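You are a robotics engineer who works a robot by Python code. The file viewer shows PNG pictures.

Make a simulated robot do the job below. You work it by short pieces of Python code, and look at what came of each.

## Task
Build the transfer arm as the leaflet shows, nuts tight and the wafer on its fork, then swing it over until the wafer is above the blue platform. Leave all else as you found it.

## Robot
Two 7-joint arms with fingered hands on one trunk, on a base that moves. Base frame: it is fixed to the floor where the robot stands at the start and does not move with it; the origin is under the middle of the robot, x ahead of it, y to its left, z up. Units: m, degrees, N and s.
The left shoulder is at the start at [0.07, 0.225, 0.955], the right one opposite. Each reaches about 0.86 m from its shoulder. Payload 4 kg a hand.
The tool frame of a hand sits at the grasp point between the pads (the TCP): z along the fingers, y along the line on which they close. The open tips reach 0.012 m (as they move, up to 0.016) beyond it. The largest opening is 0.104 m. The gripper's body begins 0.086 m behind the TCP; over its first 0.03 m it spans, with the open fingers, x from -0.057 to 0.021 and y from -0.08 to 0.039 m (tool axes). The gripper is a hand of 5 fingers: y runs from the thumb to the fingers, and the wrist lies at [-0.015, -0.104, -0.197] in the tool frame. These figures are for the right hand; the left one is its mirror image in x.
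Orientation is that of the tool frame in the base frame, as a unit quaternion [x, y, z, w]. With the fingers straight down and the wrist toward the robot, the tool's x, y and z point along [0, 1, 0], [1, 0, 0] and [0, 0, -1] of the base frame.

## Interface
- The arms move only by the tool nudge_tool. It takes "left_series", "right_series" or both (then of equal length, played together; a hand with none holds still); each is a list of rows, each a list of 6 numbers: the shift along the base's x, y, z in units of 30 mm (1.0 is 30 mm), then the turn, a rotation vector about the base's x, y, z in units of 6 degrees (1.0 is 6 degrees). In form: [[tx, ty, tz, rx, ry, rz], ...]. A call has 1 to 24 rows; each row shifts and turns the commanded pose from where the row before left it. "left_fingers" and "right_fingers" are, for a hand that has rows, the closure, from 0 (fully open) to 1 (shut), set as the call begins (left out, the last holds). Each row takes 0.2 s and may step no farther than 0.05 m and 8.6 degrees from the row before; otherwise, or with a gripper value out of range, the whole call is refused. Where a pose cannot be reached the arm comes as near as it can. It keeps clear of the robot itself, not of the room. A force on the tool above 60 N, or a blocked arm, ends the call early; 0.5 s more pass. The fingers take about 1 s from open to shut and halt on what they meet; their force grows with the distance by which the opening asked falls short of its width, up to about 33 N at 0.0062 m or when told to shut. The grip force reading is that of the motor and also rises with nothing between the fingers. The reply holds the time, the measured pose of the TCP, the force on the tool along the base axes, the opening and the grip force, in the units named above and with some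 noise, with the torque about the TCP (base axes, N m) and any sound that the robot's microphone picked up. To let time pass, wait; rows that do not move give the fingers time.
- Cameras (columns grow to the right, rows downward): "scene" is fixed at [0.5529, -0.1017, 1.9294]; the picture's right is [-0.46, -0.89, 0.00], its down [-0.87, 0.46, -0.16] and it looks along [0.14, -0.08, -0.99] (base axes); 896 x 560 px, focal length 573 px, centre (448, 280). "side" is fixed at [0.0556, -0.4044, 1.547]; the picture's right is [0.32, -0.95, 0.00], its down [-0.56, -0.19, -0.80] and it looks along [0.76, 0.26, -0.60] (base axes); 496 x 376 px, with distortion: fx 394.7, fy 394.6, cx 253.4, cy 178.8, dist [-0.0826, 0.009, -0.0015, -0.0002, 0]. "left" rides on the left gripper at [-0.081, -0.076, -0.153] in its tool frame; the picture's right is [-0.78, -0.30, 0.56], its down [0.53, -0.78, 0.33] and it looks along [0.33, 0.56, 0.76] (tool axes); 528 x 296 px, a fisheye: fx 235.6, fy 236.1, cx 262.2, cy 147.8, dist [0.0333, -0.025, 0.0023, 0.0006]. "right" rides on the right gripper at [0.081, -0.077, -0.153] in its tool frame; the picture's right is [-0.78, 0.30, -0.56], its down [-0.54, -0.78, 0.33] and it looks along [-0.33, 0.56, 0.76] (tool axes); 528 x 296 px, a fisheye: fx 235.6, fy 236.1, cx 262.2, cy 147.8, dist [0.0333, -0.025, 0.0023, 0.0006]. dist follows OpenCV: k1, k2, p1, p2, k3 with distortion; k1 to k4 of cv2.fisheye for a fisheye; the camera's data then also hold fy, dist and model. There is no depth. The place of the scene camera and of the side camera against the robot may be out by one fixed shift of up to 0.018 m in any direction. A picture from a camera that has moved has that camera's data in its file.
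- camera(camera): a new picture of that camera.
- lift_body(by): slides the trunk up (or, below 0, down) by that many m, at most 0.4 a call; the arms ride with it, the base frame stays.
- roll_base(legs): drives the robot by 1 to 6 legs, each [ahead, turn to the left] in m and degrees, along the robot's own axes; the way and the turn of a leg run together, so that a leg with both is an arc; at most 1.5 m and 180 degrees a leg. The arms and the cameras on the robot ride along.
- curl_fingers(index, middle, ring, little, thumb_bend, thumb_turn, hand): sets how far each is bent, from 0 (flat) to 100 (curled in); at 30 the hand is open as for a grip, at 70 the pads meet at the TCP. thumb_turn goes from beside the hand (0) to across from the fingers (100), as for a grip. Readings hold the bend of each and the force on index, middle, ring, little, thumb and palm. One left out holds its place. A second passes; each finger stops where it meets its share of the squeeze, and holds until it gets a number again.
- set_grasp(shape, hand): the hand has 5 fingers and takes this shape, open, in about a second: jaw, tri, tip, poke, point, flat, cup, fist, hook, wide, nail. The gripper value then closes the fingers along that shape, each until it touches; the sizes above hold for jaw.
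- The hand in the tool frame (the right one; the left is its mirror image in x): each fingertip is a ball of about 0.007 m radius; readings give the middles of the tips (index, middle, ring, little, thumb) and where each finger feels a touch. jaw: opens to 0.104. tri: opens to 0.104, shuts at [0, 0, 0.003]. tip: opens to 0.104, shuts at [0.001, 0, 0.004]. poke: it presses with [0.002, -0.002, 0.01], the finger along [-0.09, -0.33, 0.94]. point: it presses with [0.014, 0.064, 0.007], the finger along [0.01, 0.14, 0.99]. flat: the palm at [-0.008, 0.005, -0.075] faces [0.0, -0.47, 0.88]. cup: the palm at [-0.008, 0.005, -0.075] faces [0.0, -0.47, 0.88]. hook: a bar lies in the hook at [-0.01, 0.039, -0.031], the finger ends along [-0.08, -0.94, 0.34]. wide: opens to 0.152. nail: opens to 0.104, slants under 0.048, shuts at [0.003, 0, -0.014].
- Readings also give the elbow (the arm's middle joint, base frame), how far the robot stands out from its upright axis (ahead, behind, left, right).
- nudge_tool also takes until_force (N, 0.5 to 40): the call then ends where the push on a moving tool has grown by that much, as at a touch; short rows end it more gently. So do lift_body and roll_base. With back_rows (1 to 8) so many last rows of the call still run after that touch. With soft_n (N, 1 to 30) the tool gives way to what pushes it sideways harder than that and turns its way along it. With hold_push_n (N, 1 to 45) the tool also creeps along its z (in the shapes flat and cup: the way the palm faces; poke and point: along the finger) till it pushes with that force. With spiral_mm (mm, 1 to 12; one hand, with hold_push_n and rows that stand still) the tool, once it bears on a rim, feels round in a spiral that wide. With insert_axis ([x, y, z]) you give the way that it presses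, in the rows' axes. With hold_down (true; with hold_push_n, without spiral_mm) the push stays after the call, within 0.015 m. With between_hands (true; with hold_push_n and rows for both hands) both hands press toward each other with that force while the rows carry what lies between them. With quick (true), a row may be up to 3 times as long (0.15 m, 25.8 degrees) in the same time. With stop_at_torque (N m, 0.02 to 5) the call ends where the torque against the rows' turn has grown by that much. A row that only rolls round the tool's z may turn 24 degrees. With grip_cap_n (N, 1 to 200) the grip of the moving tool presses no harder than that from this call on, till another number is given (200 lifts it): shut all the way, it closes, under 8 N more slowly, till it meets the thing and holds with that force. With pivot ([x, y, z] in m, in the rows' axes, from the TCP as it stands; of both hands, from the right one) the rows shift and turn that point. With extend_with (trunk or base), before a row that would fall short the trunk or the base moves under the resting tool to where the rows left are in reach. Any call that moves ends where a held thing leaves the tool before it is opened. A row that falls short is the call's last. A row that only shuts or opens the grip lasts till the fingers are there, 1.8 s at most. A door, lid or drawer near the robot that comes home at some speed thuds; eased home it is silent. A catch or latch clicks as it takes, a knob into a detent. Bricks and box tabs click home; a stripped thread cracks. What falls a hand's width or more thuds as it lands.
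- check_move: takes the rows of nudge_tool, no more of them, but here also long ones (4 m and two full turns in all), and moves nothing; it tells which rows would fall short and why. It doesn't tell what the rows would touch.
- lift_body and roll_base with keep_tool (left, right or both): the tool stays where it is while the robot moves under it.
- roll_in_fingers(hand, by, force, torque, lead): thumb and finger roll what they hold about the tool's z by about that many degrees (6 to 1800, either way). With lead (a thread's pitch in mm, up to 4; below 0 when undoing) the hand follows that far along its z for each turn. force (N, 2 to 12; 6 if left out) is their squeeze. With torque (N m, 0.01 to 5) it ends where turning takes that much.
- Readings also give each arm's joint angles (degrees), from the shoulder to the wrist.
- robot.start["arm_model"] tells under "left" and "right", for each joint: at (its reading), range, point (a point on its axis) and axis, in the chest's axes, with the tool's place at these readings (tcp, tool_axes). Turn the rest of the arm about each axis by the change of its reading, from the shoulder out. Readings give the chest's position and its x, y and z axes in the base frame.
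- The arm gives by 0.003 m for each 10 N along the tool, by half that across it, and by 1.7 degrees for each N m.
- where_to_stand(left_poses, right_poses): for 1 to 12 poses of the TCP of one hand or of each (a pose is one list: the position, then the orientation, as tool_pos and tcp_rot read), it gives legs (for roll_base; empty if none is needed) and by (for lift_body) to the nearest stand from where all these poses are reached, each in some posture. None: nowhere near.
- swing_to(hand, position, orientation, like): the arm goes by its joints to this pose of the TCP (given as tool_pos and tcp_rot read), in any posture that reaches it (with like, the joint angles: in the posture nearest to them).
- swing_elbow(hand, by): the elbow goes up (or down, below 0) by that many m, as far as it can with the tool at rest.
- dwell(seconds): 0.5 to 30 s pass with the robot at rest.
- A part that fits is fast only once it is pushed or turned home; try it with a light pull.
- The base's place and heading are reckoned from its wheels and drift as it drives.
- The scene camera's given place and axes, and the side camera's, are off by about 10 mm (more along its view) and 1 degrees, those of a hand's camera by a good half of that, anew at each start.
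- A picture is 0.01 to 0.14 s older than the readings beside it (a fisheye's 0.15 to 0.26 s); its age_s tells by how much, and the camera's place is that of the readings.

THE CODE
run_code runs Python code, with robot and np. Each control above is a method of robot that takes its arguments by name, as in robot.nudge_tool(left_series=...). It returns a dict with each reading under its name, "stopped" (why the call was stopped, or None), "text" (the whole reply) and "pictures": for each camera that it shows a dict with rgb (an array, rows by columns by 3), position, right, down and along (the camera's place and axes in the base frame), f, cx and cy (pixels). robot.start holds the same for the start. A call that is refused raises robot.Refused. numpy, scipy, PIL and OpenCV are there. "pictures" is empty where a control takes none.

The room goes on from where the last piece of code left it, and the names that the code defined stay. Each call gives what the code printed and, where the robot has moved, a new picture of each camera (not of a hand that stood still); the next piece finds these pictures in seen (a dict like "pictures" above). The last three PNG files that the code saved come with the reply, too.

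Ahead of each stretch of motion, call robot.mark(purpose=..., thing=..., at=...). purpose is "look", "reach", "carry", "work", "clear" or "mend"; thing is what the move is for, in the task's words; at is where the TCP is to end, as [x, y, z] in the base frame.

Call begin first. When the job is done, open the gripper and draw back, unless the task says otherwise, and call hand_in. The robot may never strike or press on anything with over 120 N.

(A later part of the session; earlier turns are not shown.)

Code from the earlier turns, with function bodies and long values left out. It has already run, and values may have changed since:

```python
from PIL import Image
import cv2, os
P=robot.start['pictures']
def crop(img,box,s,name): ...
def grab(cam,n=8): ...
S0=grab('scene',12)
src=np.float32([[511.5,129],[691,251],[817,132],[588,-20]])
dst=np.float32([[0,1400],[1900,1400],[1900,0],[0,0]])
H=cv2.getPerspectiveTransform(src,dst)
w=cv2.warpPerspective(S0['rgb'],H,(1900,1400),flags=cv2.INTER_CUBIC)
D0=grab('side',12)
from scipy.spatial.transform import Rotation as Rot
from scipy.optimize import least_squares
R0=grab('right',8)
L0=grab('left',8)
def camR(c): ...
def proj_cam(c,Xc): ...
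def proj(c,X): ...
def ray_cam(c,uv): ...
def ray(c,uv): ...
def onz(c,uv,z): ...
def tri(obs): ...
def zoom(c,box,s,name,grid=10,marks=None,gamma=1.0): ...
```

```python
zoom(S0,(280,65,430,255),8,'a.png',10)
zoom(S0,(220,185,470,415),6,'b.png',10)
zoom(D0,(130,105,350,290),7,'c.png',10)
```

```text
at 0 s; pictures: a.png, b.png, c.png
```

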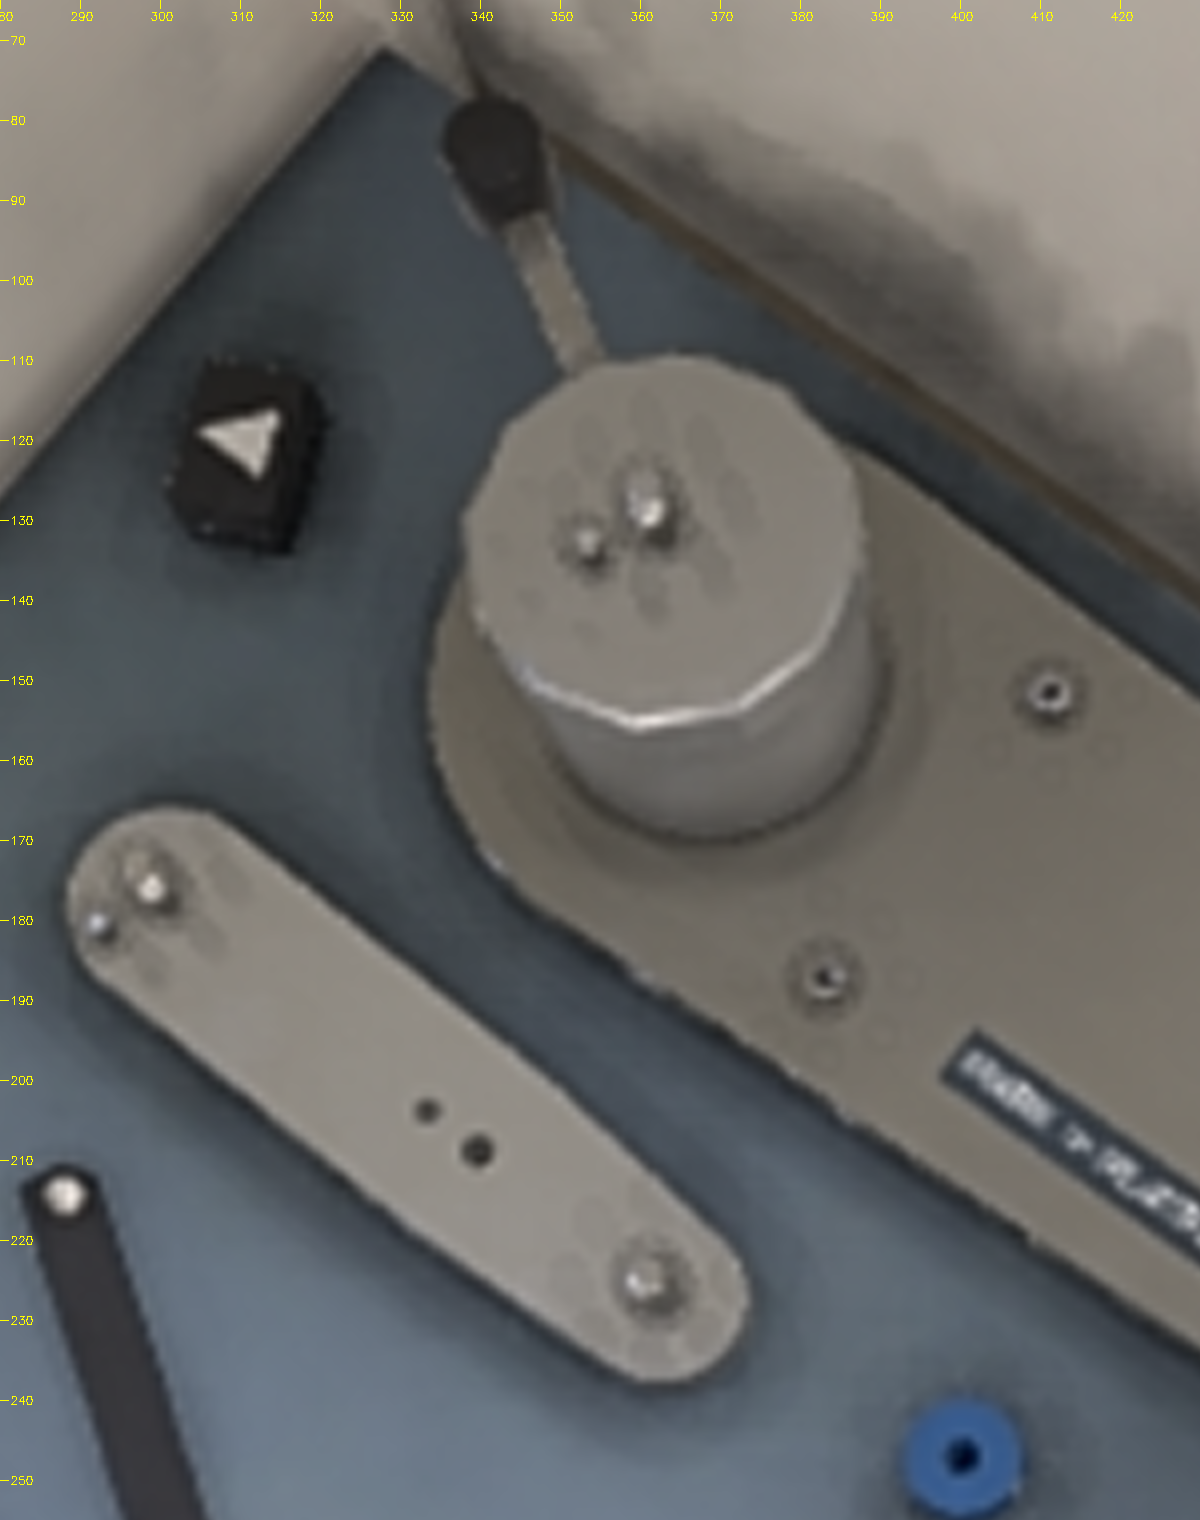

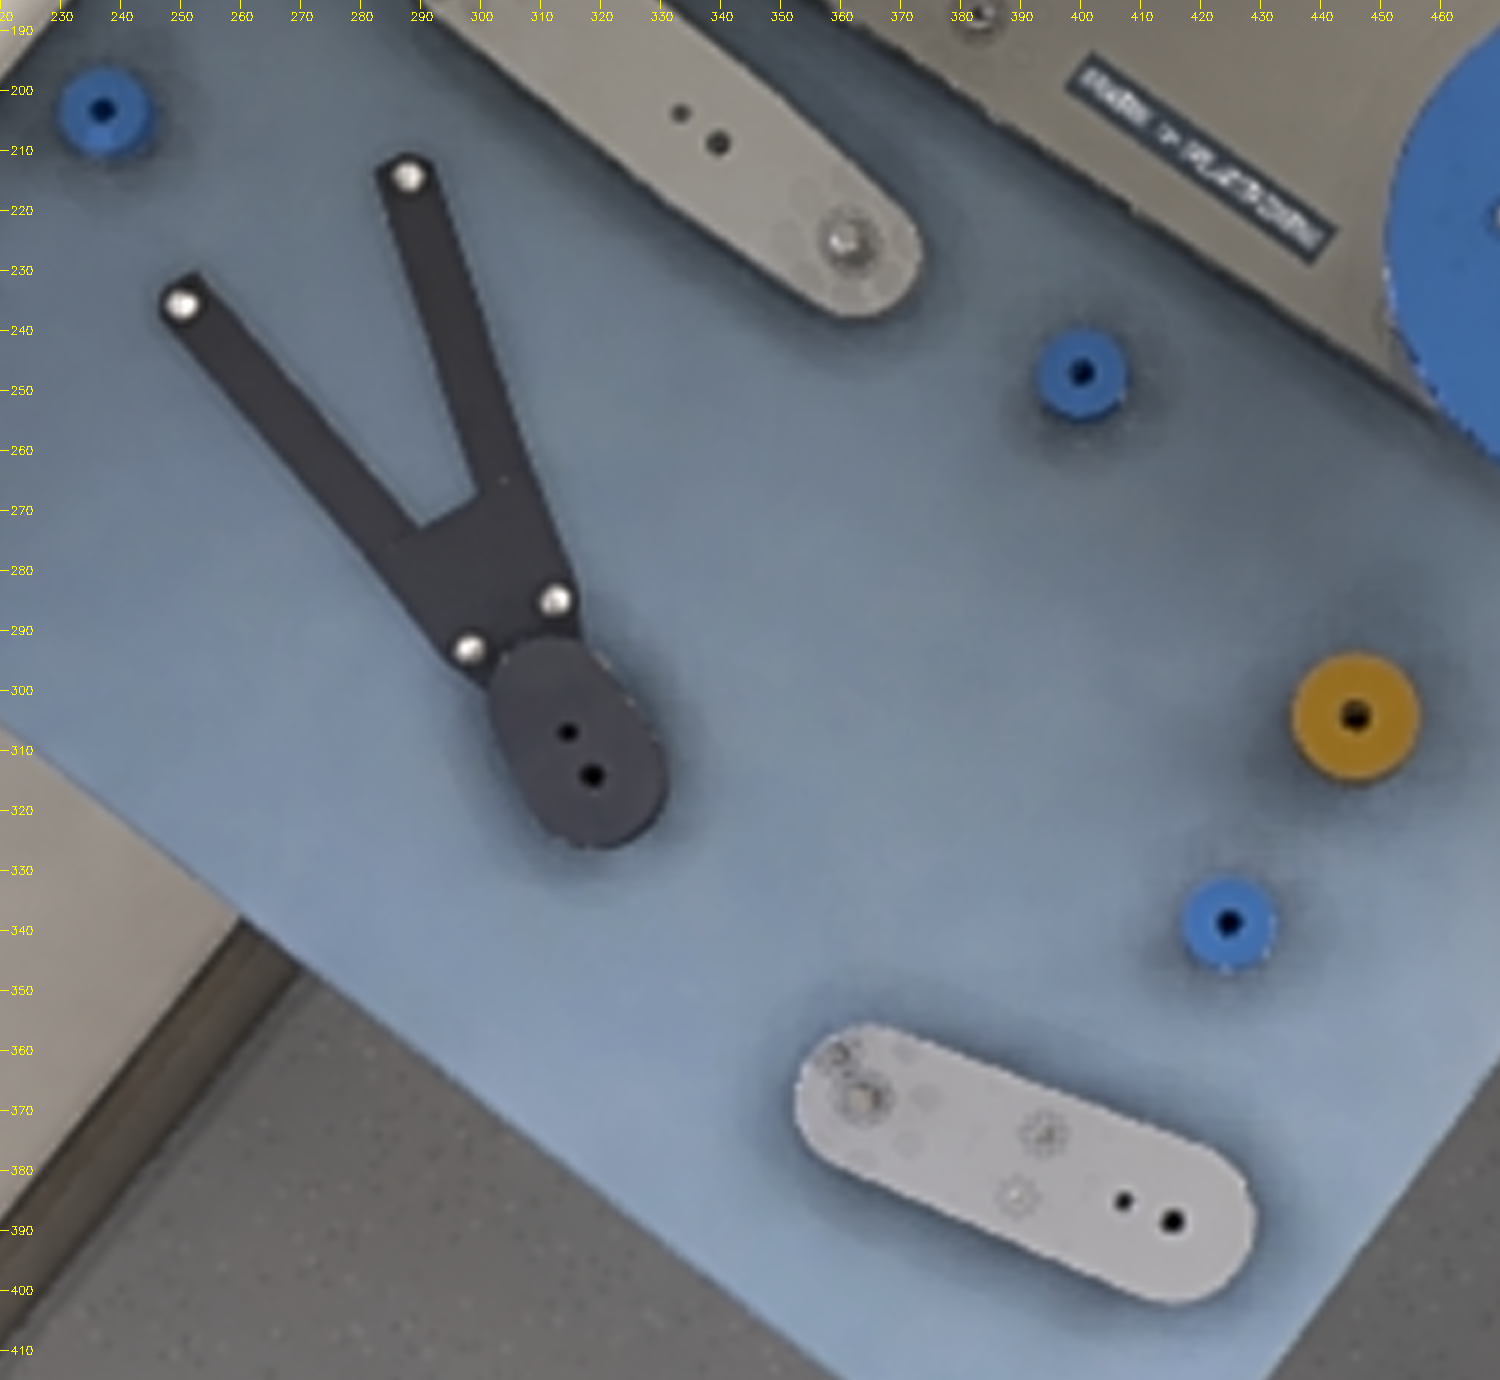

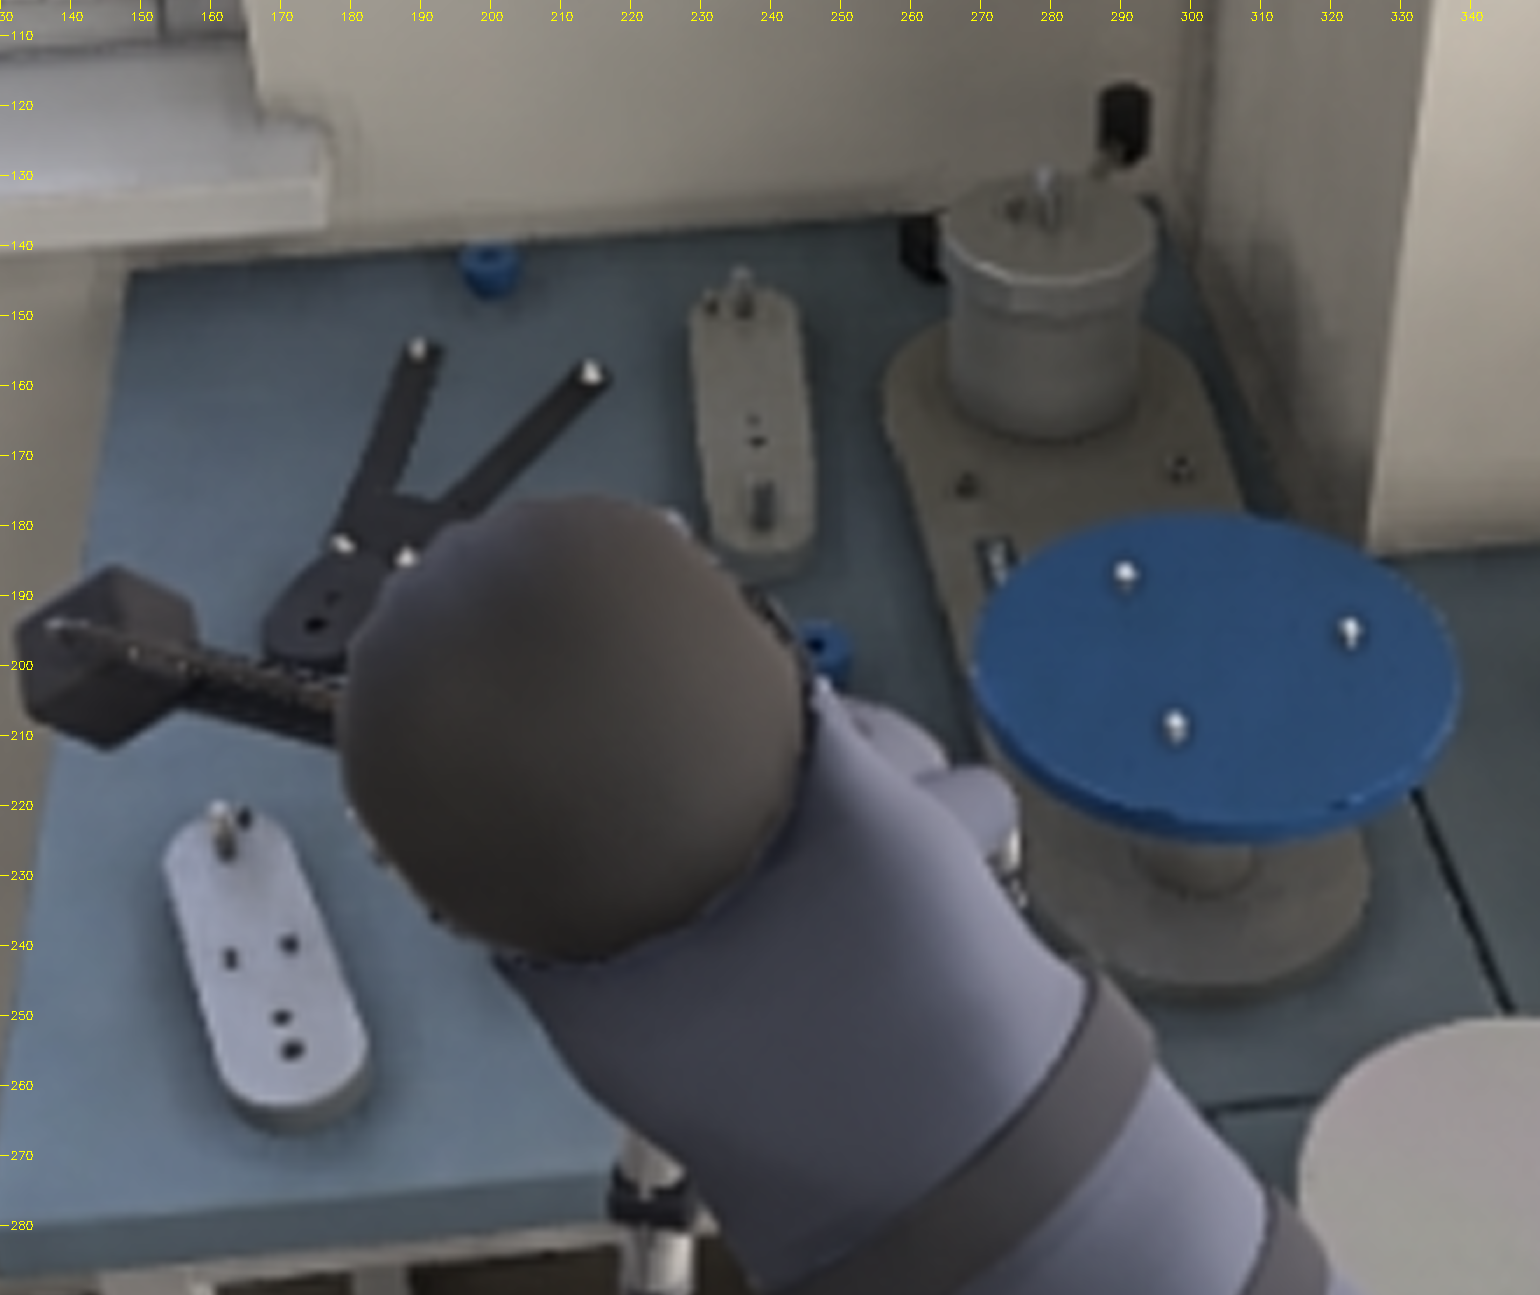

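```python
def refine(c,uv,sign=-1,r=2.5,it=3):
    g=c['f32'].mean(2) if 'f32' in c else c['rgb'].astype(np.float32).mean(2)
    u,v=uv
    for i in range(it):
        R=int(np.ceil(r+2)); x0=int(round(u)); y0=int(round(v))
        ys,xs=np.mgrid[y0-R:y0+R+1,x0-R:x0+R+1]
        ok=(ys>=0)&(xs>=0)&(ys<g.shape[0])&(xs<g.shape[1])
        p=g[np.clip(ys,0,g.shape[0]-1),np.clip(xs,0,g.shape[1]-1)]
        d=np.hypot(xs-u,ys-v)
        bg=np.median(p[(d>r)&(d<r+1.5)&ok])
        w=np.clip(sign*(p-bg),0,None)*np.clip(r+0.5-d,0,1)*ok
        w=np.clip(w-0.15*w.max(),0,None)
        if w.sum()==0: break
        u=(w*xs).sum()/w.sum(); v=(w*ys).sum()/w.sum()
    return np.array([u,v])
o_scene=dict(L2b=(415.4,388.4),L2s=(407.3,385.2),nA=(424.9,338.8),W=(446,304.2),nB=(400.4,247),nC=(237.1,203.4),L1b=(339.7,208.8),L1s=(333.5,203.8),Fb=(318.7,314.1),Fs=(314.7,307),f1=(250.4,235.7),f2=(288.1,214.3),f3=(298.3,293),f4=(312.6,285),s1=(383,187.1),s2=(411.3,151.4),p1=(471.9,221.4),p2=(512.9,204.3),p3=(508.6,247.6))
o_right=dict(L2b=(125.8,80),L2s=(125.6,72.2),nA=(174.7,71.4),W=(213.8,74.9),nB=(229.4,37.9),L1b=(227.4,3.6),Fb=(153.7,2.1),s1=(254,24.3),s2=(280.6,36.4),s3=(258,71),p1=(292.8,56.3),p2=(320,82.3),p3=(298.4,87.6),tc=(64.8,101.3))
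o_left=dict(L2b=(416,154.1),L2s=(407.7,152.2),nA=(417.3,108.6),W=(428.8,76.2),nB=(381.5,48.3),nC=(270.7,55.3),L1b=(333.4,38.6),L1s=(328.6,37.4),Fb=(325.3,105.9),Fs=(321.9,101.7),f1=(278.3,71.3),f2=(301,53.2),f3=(310,96.3),f4=(319.7,88.7),s1=(360.6,21),s3=(419.6,36.3),p3=(462.2,10.2),tc=(410,215.5))
o_side=dict(L2b=(171.8,255),L2s=(170.3,250.4),nB=(246.6,197.1),nC=(200,141.8),L1b=(238.2,168),L1s=(237.7,165),Fb=(175.1,194.2),Fs=(177.6,190.4),f1=(189.7,154.7),f2=(214.4,158.2),f3=(179,182.8),f4=(188.2,184.6),s1=(268.1,174.3),s2=(298.5,172),p1=(290.8,186.8),p2=(323,195),p3=(298,208.4),tc=(128.6,280.5))
OBS=[]  # (camname, camdict, pointname, uv, sigma)
holes={'L2b','L2s','nA','W','nB','nC','L1b','L1s','Fb','Fs'}
for nm,c,o in [('scene',S0,o_scene),('right',R0,o_right),('left',L0,o_left),('side',D0,o_side)]:
    for k,uv in o.items():
        uv=np.array(uv,float); sg=0.6
        if k in holes:
            u2=refine(c,uv,-1,2.2 if nm!='side' else 1.5); sg=0.25
            if np.linalg.norm(u2-uv)<0.7: uv=u2
            else: print('off',nm,k,u2-uv)
        OBS.append((nm,c,k,uv,sg))
CN=['scene','side','left','right']
CAL={n:np.zeros(6) for n in CN}
def corr(nm,c,p=None):
    p=CAL[nm] if p is None else p
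    R=camR(c); U,_,Vt=np.linalg.svd(R); R=U@Vt
    q=dict(c); q['position']=c['position']+R@p[:3]; R2=R@Rot.from_rotvec(p[3:]).as_matrix()
    q['right'],q['down'],q['along']=R2.T
    return q
def BA(OBS,extra=None,verbose=True):
    names=sorted({o[2] for o in OBS if sum(1 for q in OBS if q[2]==o[2])>=2})
    X0=[tri([(corr(o[0],o[1]),o[3]) for o in OBS if o[2]==n])[0] for n in names]
    def un(x): return {n:x[6*i:6*i+6] for i,n in enumerate(CN)},{n:x[24+3*i:27+3*i] for i,n in enumerate(names)}
    def f(x):
        cal,X=un(x); r=[]; cache={}
        for nm,c,k,uv,sg in OBS:
            if k not in X: continue
            if id(c) not in cache: cache[id(c)]=corr(nm,c,cal[nm])
            r+=list((proj(cache[id(c)],X[k])[0]-uv)/sg)
        for n in CN:
            sp,sr=(0.012,np.radians(0.8)) if n in('scene','side') else (0.004,np.radians(0.45))
            r+=list(cal[n][:3]/sp)+list(cal[n][3:]/sr)
        if extra: r+=extra(cal,X)
        return np.array(r)
    s=least_squares(f,np.r_[np.concatenate([CAL[n] for n in CN]),np.concatenate(X0)],loss='soft_l1',x_scale=0.01)
    cal,X=un(s.x)
    cov=np.linalg.inv(s.jac.T@s.jac); sd=np.sqrt(np.diag(cov))
    if verbose:
        for n in CN: print(n,np.round(cal[n][:3]*1000,1),np.round(np.degrees(cal[n][3:]),2))
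        for i,n in enumerate(names): print(n,np.round(X[n],4),np.round(sd[24+3*i:27+3*i]*1000,1),[ (o[0][:2],tuple(np.round(proj(corr(o[0],o[1],cal[o[0]]),X[n])[0]-o[3],1).tolist())) for o in OBS if o[2]==n])
    return cal,X
def extra0(cal,X):
    r=[]
    for a,b in [('nA','nB'),('nA','nC'),('L2b','L2s'),('L1b','L1s'),('Fb','Fs'),('p1','p2'),('p1','p3'),('s1','s2'),('s1','s3'),('f1','f2'),('f1','f3'),('f1','f4')]:
        r.append((X[a][2]-X[b][2])/0.0007)
    return r
cal,X=BA(OBS,extra0)
```

```text
scene [-15.6  -3.7  -0.8] [ 0.6  -0.31  0.14]
side [-3.3  5.5  2.4] [-0.16  0.01  0.4 ]
left [ 0.2 -4.5 -0.6] [ 0.29  0.26 -0.24]
right [-2.2  2.  -1.1] [ 0.01 -0.4  -0.29]
Fb [0.788  0.0746 0.8571] [6.3 4.9 6.8] [('sc', (0.0, 0.0)), ('ri', (0.1, -0.0)), ('le', (-0.0, 0.1)), ('si', (0.0, -0.1))]
Fs [0.8041 0.0754 0.8573] [6.5 4.9 6.8] [('sc', (0.0, -0.0)), ('le', (-0.1, 0.0)), ('si', (-0.0, 0.1))]
L1b [ 0.954  -0.0507  0.861 ] [8.2 5.  7. ] [('sc', (0.1, -0.1)), ('ri', (-0.1, -0.0)), ('le', (-0.0, -0.0)), ('si', (-0.2, -0.0))]
L1s [ 0.9688 -0.0437  0.861 ] [8.4 5.1 7. ] [('sc', (-0.1, -0.0)), ('le', (0.1, -0.0)), ('si', (-0.0, 0.0))]
L2b [ 0.581  -0.0243  0.8598] [4.4 4.1 6.7] [('sc', (-0.0, 0.0)), ('ri', (-0.0, 0.0)), ('le', (-0.0, -0.0)), ('si', (0.1, 0.0))]
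L2s [ 0.5935 -0.0137  0.8596] [4.5 4.1 6.7] [('sc', (-0.0, 0.0)), ('ri', (-0.0, 0.1)), ('le', (0.0, -0.0)), ('si', (-0.0, -0.1))]
W [ 0.6905 -0.1451  0.8765] [5.2 4.3 6.6] [('sc', (-0.0, -0.1)), ('ri', (-0.1, -0.0)), ('le', (0.1, -0.0))]
f1 [0.9899 0.1277 0.8503] [8.9 5.9 7.1] [('sc', (-0.1, 0.1)), ('le', (0.1, -0.3)), ('si', (-0.0, 0.1))]
f2 [0.9949 0.0443 0.8503] [8.9 5.5 7.1] [('sc', (0.0, 0.0)), ('le', (-0.1, -0.2)), ('si', (-0.1, 0.2))]
f3 [0.8444 0.0924 0.8503] [7.  5.2 7.1] [('sc', (0.1, -0.0)), ('le', (-0.3, -0.2)), ('si', (-0.2, 0.3))]
f4 [0.8457 0.062  0.8504] [7.  5.1 7.1] [('sc', (-0.0, 0.1)), ('le', (-0.1, 0.0)), ('si', (0.3, 0.2))]
nA [ 0.6538 -0.0815  0.8627] [4.9 4.2 6.8] [('sc', (0.0, 0.0)), ('ri', (0.1, 0.0)), ('le', (-0.1, 0.1))]
nB [ 0.8308 -0.1202  0.8626] [6.7 4.6 6.8] [('sc', (0.0, -0.0)), ('ri', (-0.0, 0.0)), ('le', (0.0, 0.0)), ('si', (-0.0, -0.2))]
nC [1.0562 0.1212 0.8628] [9.7 6.  6.8] [('sc', (-0.0, 0.0)), ('le', (0.0, 0.1)), ('si', (0.1, -0.0))]
p1 [ 0.7901 -0.2487  0.9577] [6.1 4.9 5.8] [('sc', (-0.3, 0.1)), ('ri', (0.4, 0.0)), ('si', (0.0, 0.4))]
p2 [ 0.7838 -0.328   0.9577] [6.1 5.4 5.9] [('sc', (0.0, -0.0)), ('ri', (0.1, -0.1)), ('si', (-0.0, 0.1))]
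p3 [ 0.7188 -0.2832  0.9577] [5.4 4.9 5.8] [('sc', (-0.2, 0.0)), ('ri', (0.3, -0.1)), ('le', (0.1, 0.1)), ('si', (0.0, 0.2))]
s1 [ 0.955  -0.1446  0.858 ] [8.3 5.1 7.2] [('sc', (0.1, 0.1)), ('ri', (0.0, -0.1)), ('le', (-0.3, -0.0)), ('si', (0.1, 0.1))]
s2 [ 0.9951 -0.2268  0.858 ] [8.9 5.6 7.2] [('sc', (-0.0, 0.1)), ('ri', (-0.0, 0.0)), ('si', (0.2, -0.2))]
s3 [ 0.8007 -0.2202  0.858 ] [6.7 5.1 7.2] [('ri', (-0.4, 0.3)), ('le', (-0.1, -0.5))]
tc [0.4928 0.0413 0.8436] [4.2 4.3 7.2] [('ri', (0.2, -0.3)), ('le', (0.1, -0.1)), ('si', (-0.4, 0.5))]
at 0 s; pictures: none, as the robot has not moved
```

```python
CAL.update(cal)
S=corr('scene',S0); D=corr('side',D0); Rc=corr('right',R0); Lc=corr('left',L0)
def ortho(c,z,xr,yr,res=0.0005,name=None,marks=None,grid=0.05,gamma=1.0):
    # picture: up = +x, left = +y
    xs=np.arange(xr[1],xr[0],-res); ys=np.arange(yr[1],yr[0],-res)
    XX,YY=np.meshgrid(xs,ys,indexing='ij')
    uv=proj(c,np.c_[XX.ravel(),YY.ravel(),np.full(XX.size,z)]).astype(np.float32)
    o=cv2.remap(c['rgb'],uv[:,0].reshape(XX.shape),uv[:,1].reshape(XX.shape),cv2.INTER_CUBIC)
    if gamma!=1: o=(255*(o/255.)**gamma).astype(np.uint8)
    o=np.ascontiguousarray(o)
    if grid:
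        for x in np.arange(np.ceil(xr[0]/grid)*grid,xr[1],grid):
            Y=int(round((xr[1]-x)/res)); cv2.line(o,(0,Y),(10,Y),(255,255,0),1); cv2.putText(o,'%.3f'%x,(12,Y+4),0,0.4,(255,255,0),1)
            for y in np.arange(np.ceil(yr[0]/grid)*grid,yr[1],grid):
                cv2.circle(o,(int(round((yr[1]-y)/res)),Y),1,(255,255,0),-1)
        for y in np.arange(np.ceil(yr[0]/grid)*grid,yr[1],grid):
            Xp=int(round((yr[1]-y)/res)); cv2.line(o,(Xp,0),(Xp,10),(255,255,0),1); cv2.putText(o,'%.3f'%y,(Xp-18,22),0,0.4,(255,255,0),1)
    if marks is not None:
        for m in marks: cv2.drawMarker(o,(int(round((yr[1]-m[1])/res)),int(round((xr[1]-m[0])/res))),(255,0,0),cv2.MARKER_CROSS,11,1)
    if name: Image.fromarray(o).save(name)
    return o
ortho(S,0.844,(0.2,1.3),(-0.8,0.45),0.0008,'a.png')
for n,a,b in [('hub stud top',(360.8,124.8),(279.2,129.5)),('hub stud base',(362.5,132),(279.8,137.3)),('hub dowel top',(353.5,132.5),(274.6,132.8)),('knob top',(341.5,83),(290.6,118)),('L1 stud top',(297.5,173),(235.7,143.5)),('L1 stud base',(300,177.8),(236.2,150)),('L1 rear top',(360.3,224.2),(238.8,174.2)),('L1 rear base',(361.7,226),(239,180.5)),('L2 stud top',(363.2,368.2),(161.3,220)),('L2 stud base',(364.3,368),(162.4,227.2))]:
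    print(n,tri([(S,a),(D,b)]))
zoom(S0,(540,215,670,325),8,'b.png',10)
zoom(D0,(300,235,410,325),10,'c.png',10)
```

```text
hub stud top (array([ 1.03793049, -0.15379425,  0.96597921]), [array([-0.8,  1. ]), array([ 0.7, -0.2])])
hub stud base (array([ 1.03831709, -0.1542318 ,  0.93870058]), [array([-0.,  0.]), array([ 0., -0.])])
hub dowel top (array([ 1.03900851, -0.13810329,  0.95094594]), [array([-0.2,  0.2]), array([ 0.2, -0. ])])
knob top (array([ 1.13473271, -0.16180296,  0.95542401]), [array([ 0.2, -0.2]), array([-0.2,  0. ])])
L1 stud top (array([ 1.04690865, -0.01000469,  0.88498026]), [array([-0.2,  0.2]), array([ 0.2, -0. ])])
L1 stud base (array([ 1.04799273, -0.00924519,  0.85957103]), [array([ 0.2, -0.2]), array([-0.2,  0. ])])
L1 rear top (array([ 0.9019109 , -0.07248609,  0.87920664]), [array([ 0., -0.]), array([-0.,  0.])])
L1 rear base (array([ 0.90488539, -0.0721668 ,  0.85472405]), [array([-0.2,  0.3]), array([ 0.3, -0. ])])
L2 stud top (array([0.65672049, 0.04098706, 0.88439538]), [array([ 0.1, -0.2]), array([-0.1,  0. ])])
L2 stud base (array([0.6582153 , 0.04262498, 0.85825009]), [array([-0.,  0.]), array([ 0., -0.])])
at 0 s; pictures: a.png, b.png, c.png
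```

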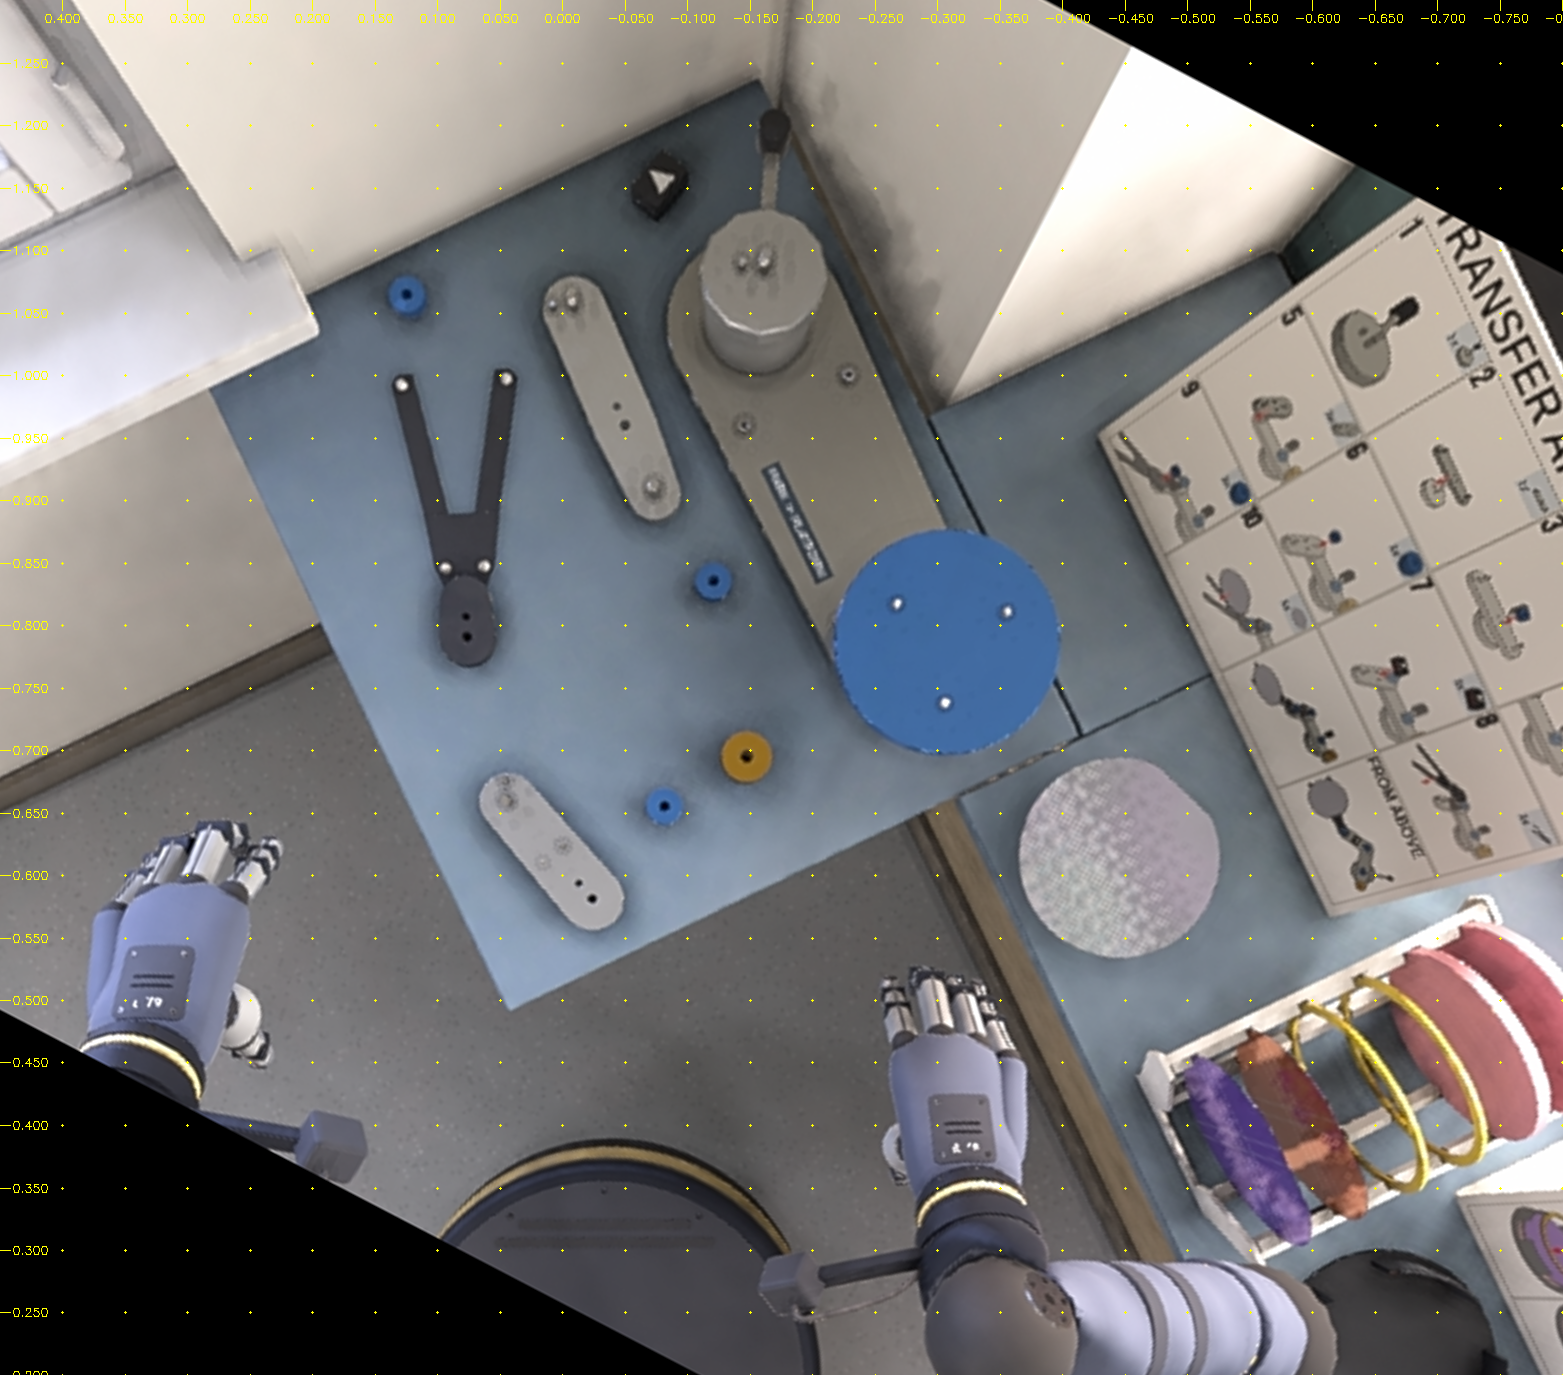

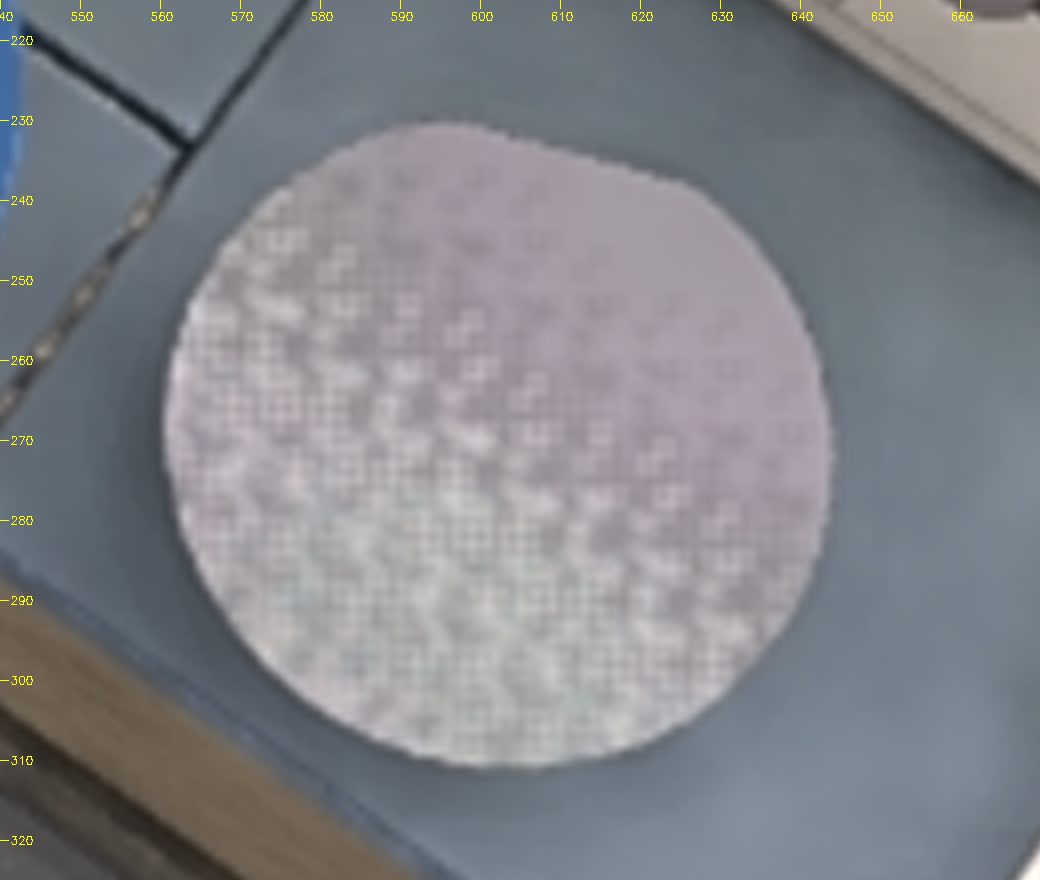

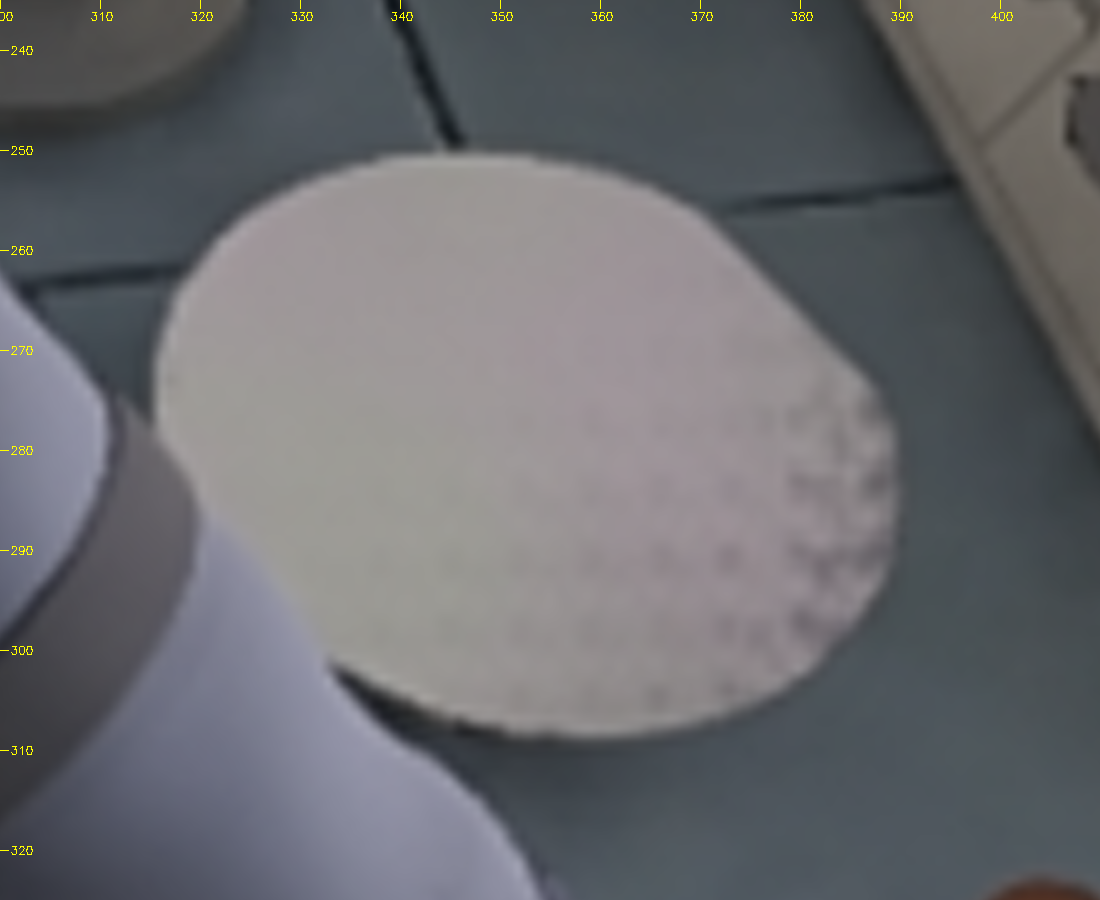

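```python
zoom(R0,(0,80,330,296),4.5,'a.png',20,gamma=0.7)
zoom(D0,(110,260,330,376),6,'b.png',10,gamma=0.7)
zoom(S0,(380,380,700,560),4.5,'c.png',20,gamma=0.7)
print('wafer flat',tri([(S,(598.5,230.5)),(D,(371.5,257))]),tri([(S,(626.5,238.5)),(D,(387.5,274))]))
```

```text
wafer flat (array([ 0.67938309, -0.45935737,  0.89781638]), [array([ 0.3, -0.3]), array([-0.3,  0.1])]) (array([ 0.64187727, -0.49661546,  0.89776835]), [array([-0.1,  0.1]), array([ 0.1, -0. ])])
at 0 s; pictures: a.png, b.png, c.png
```

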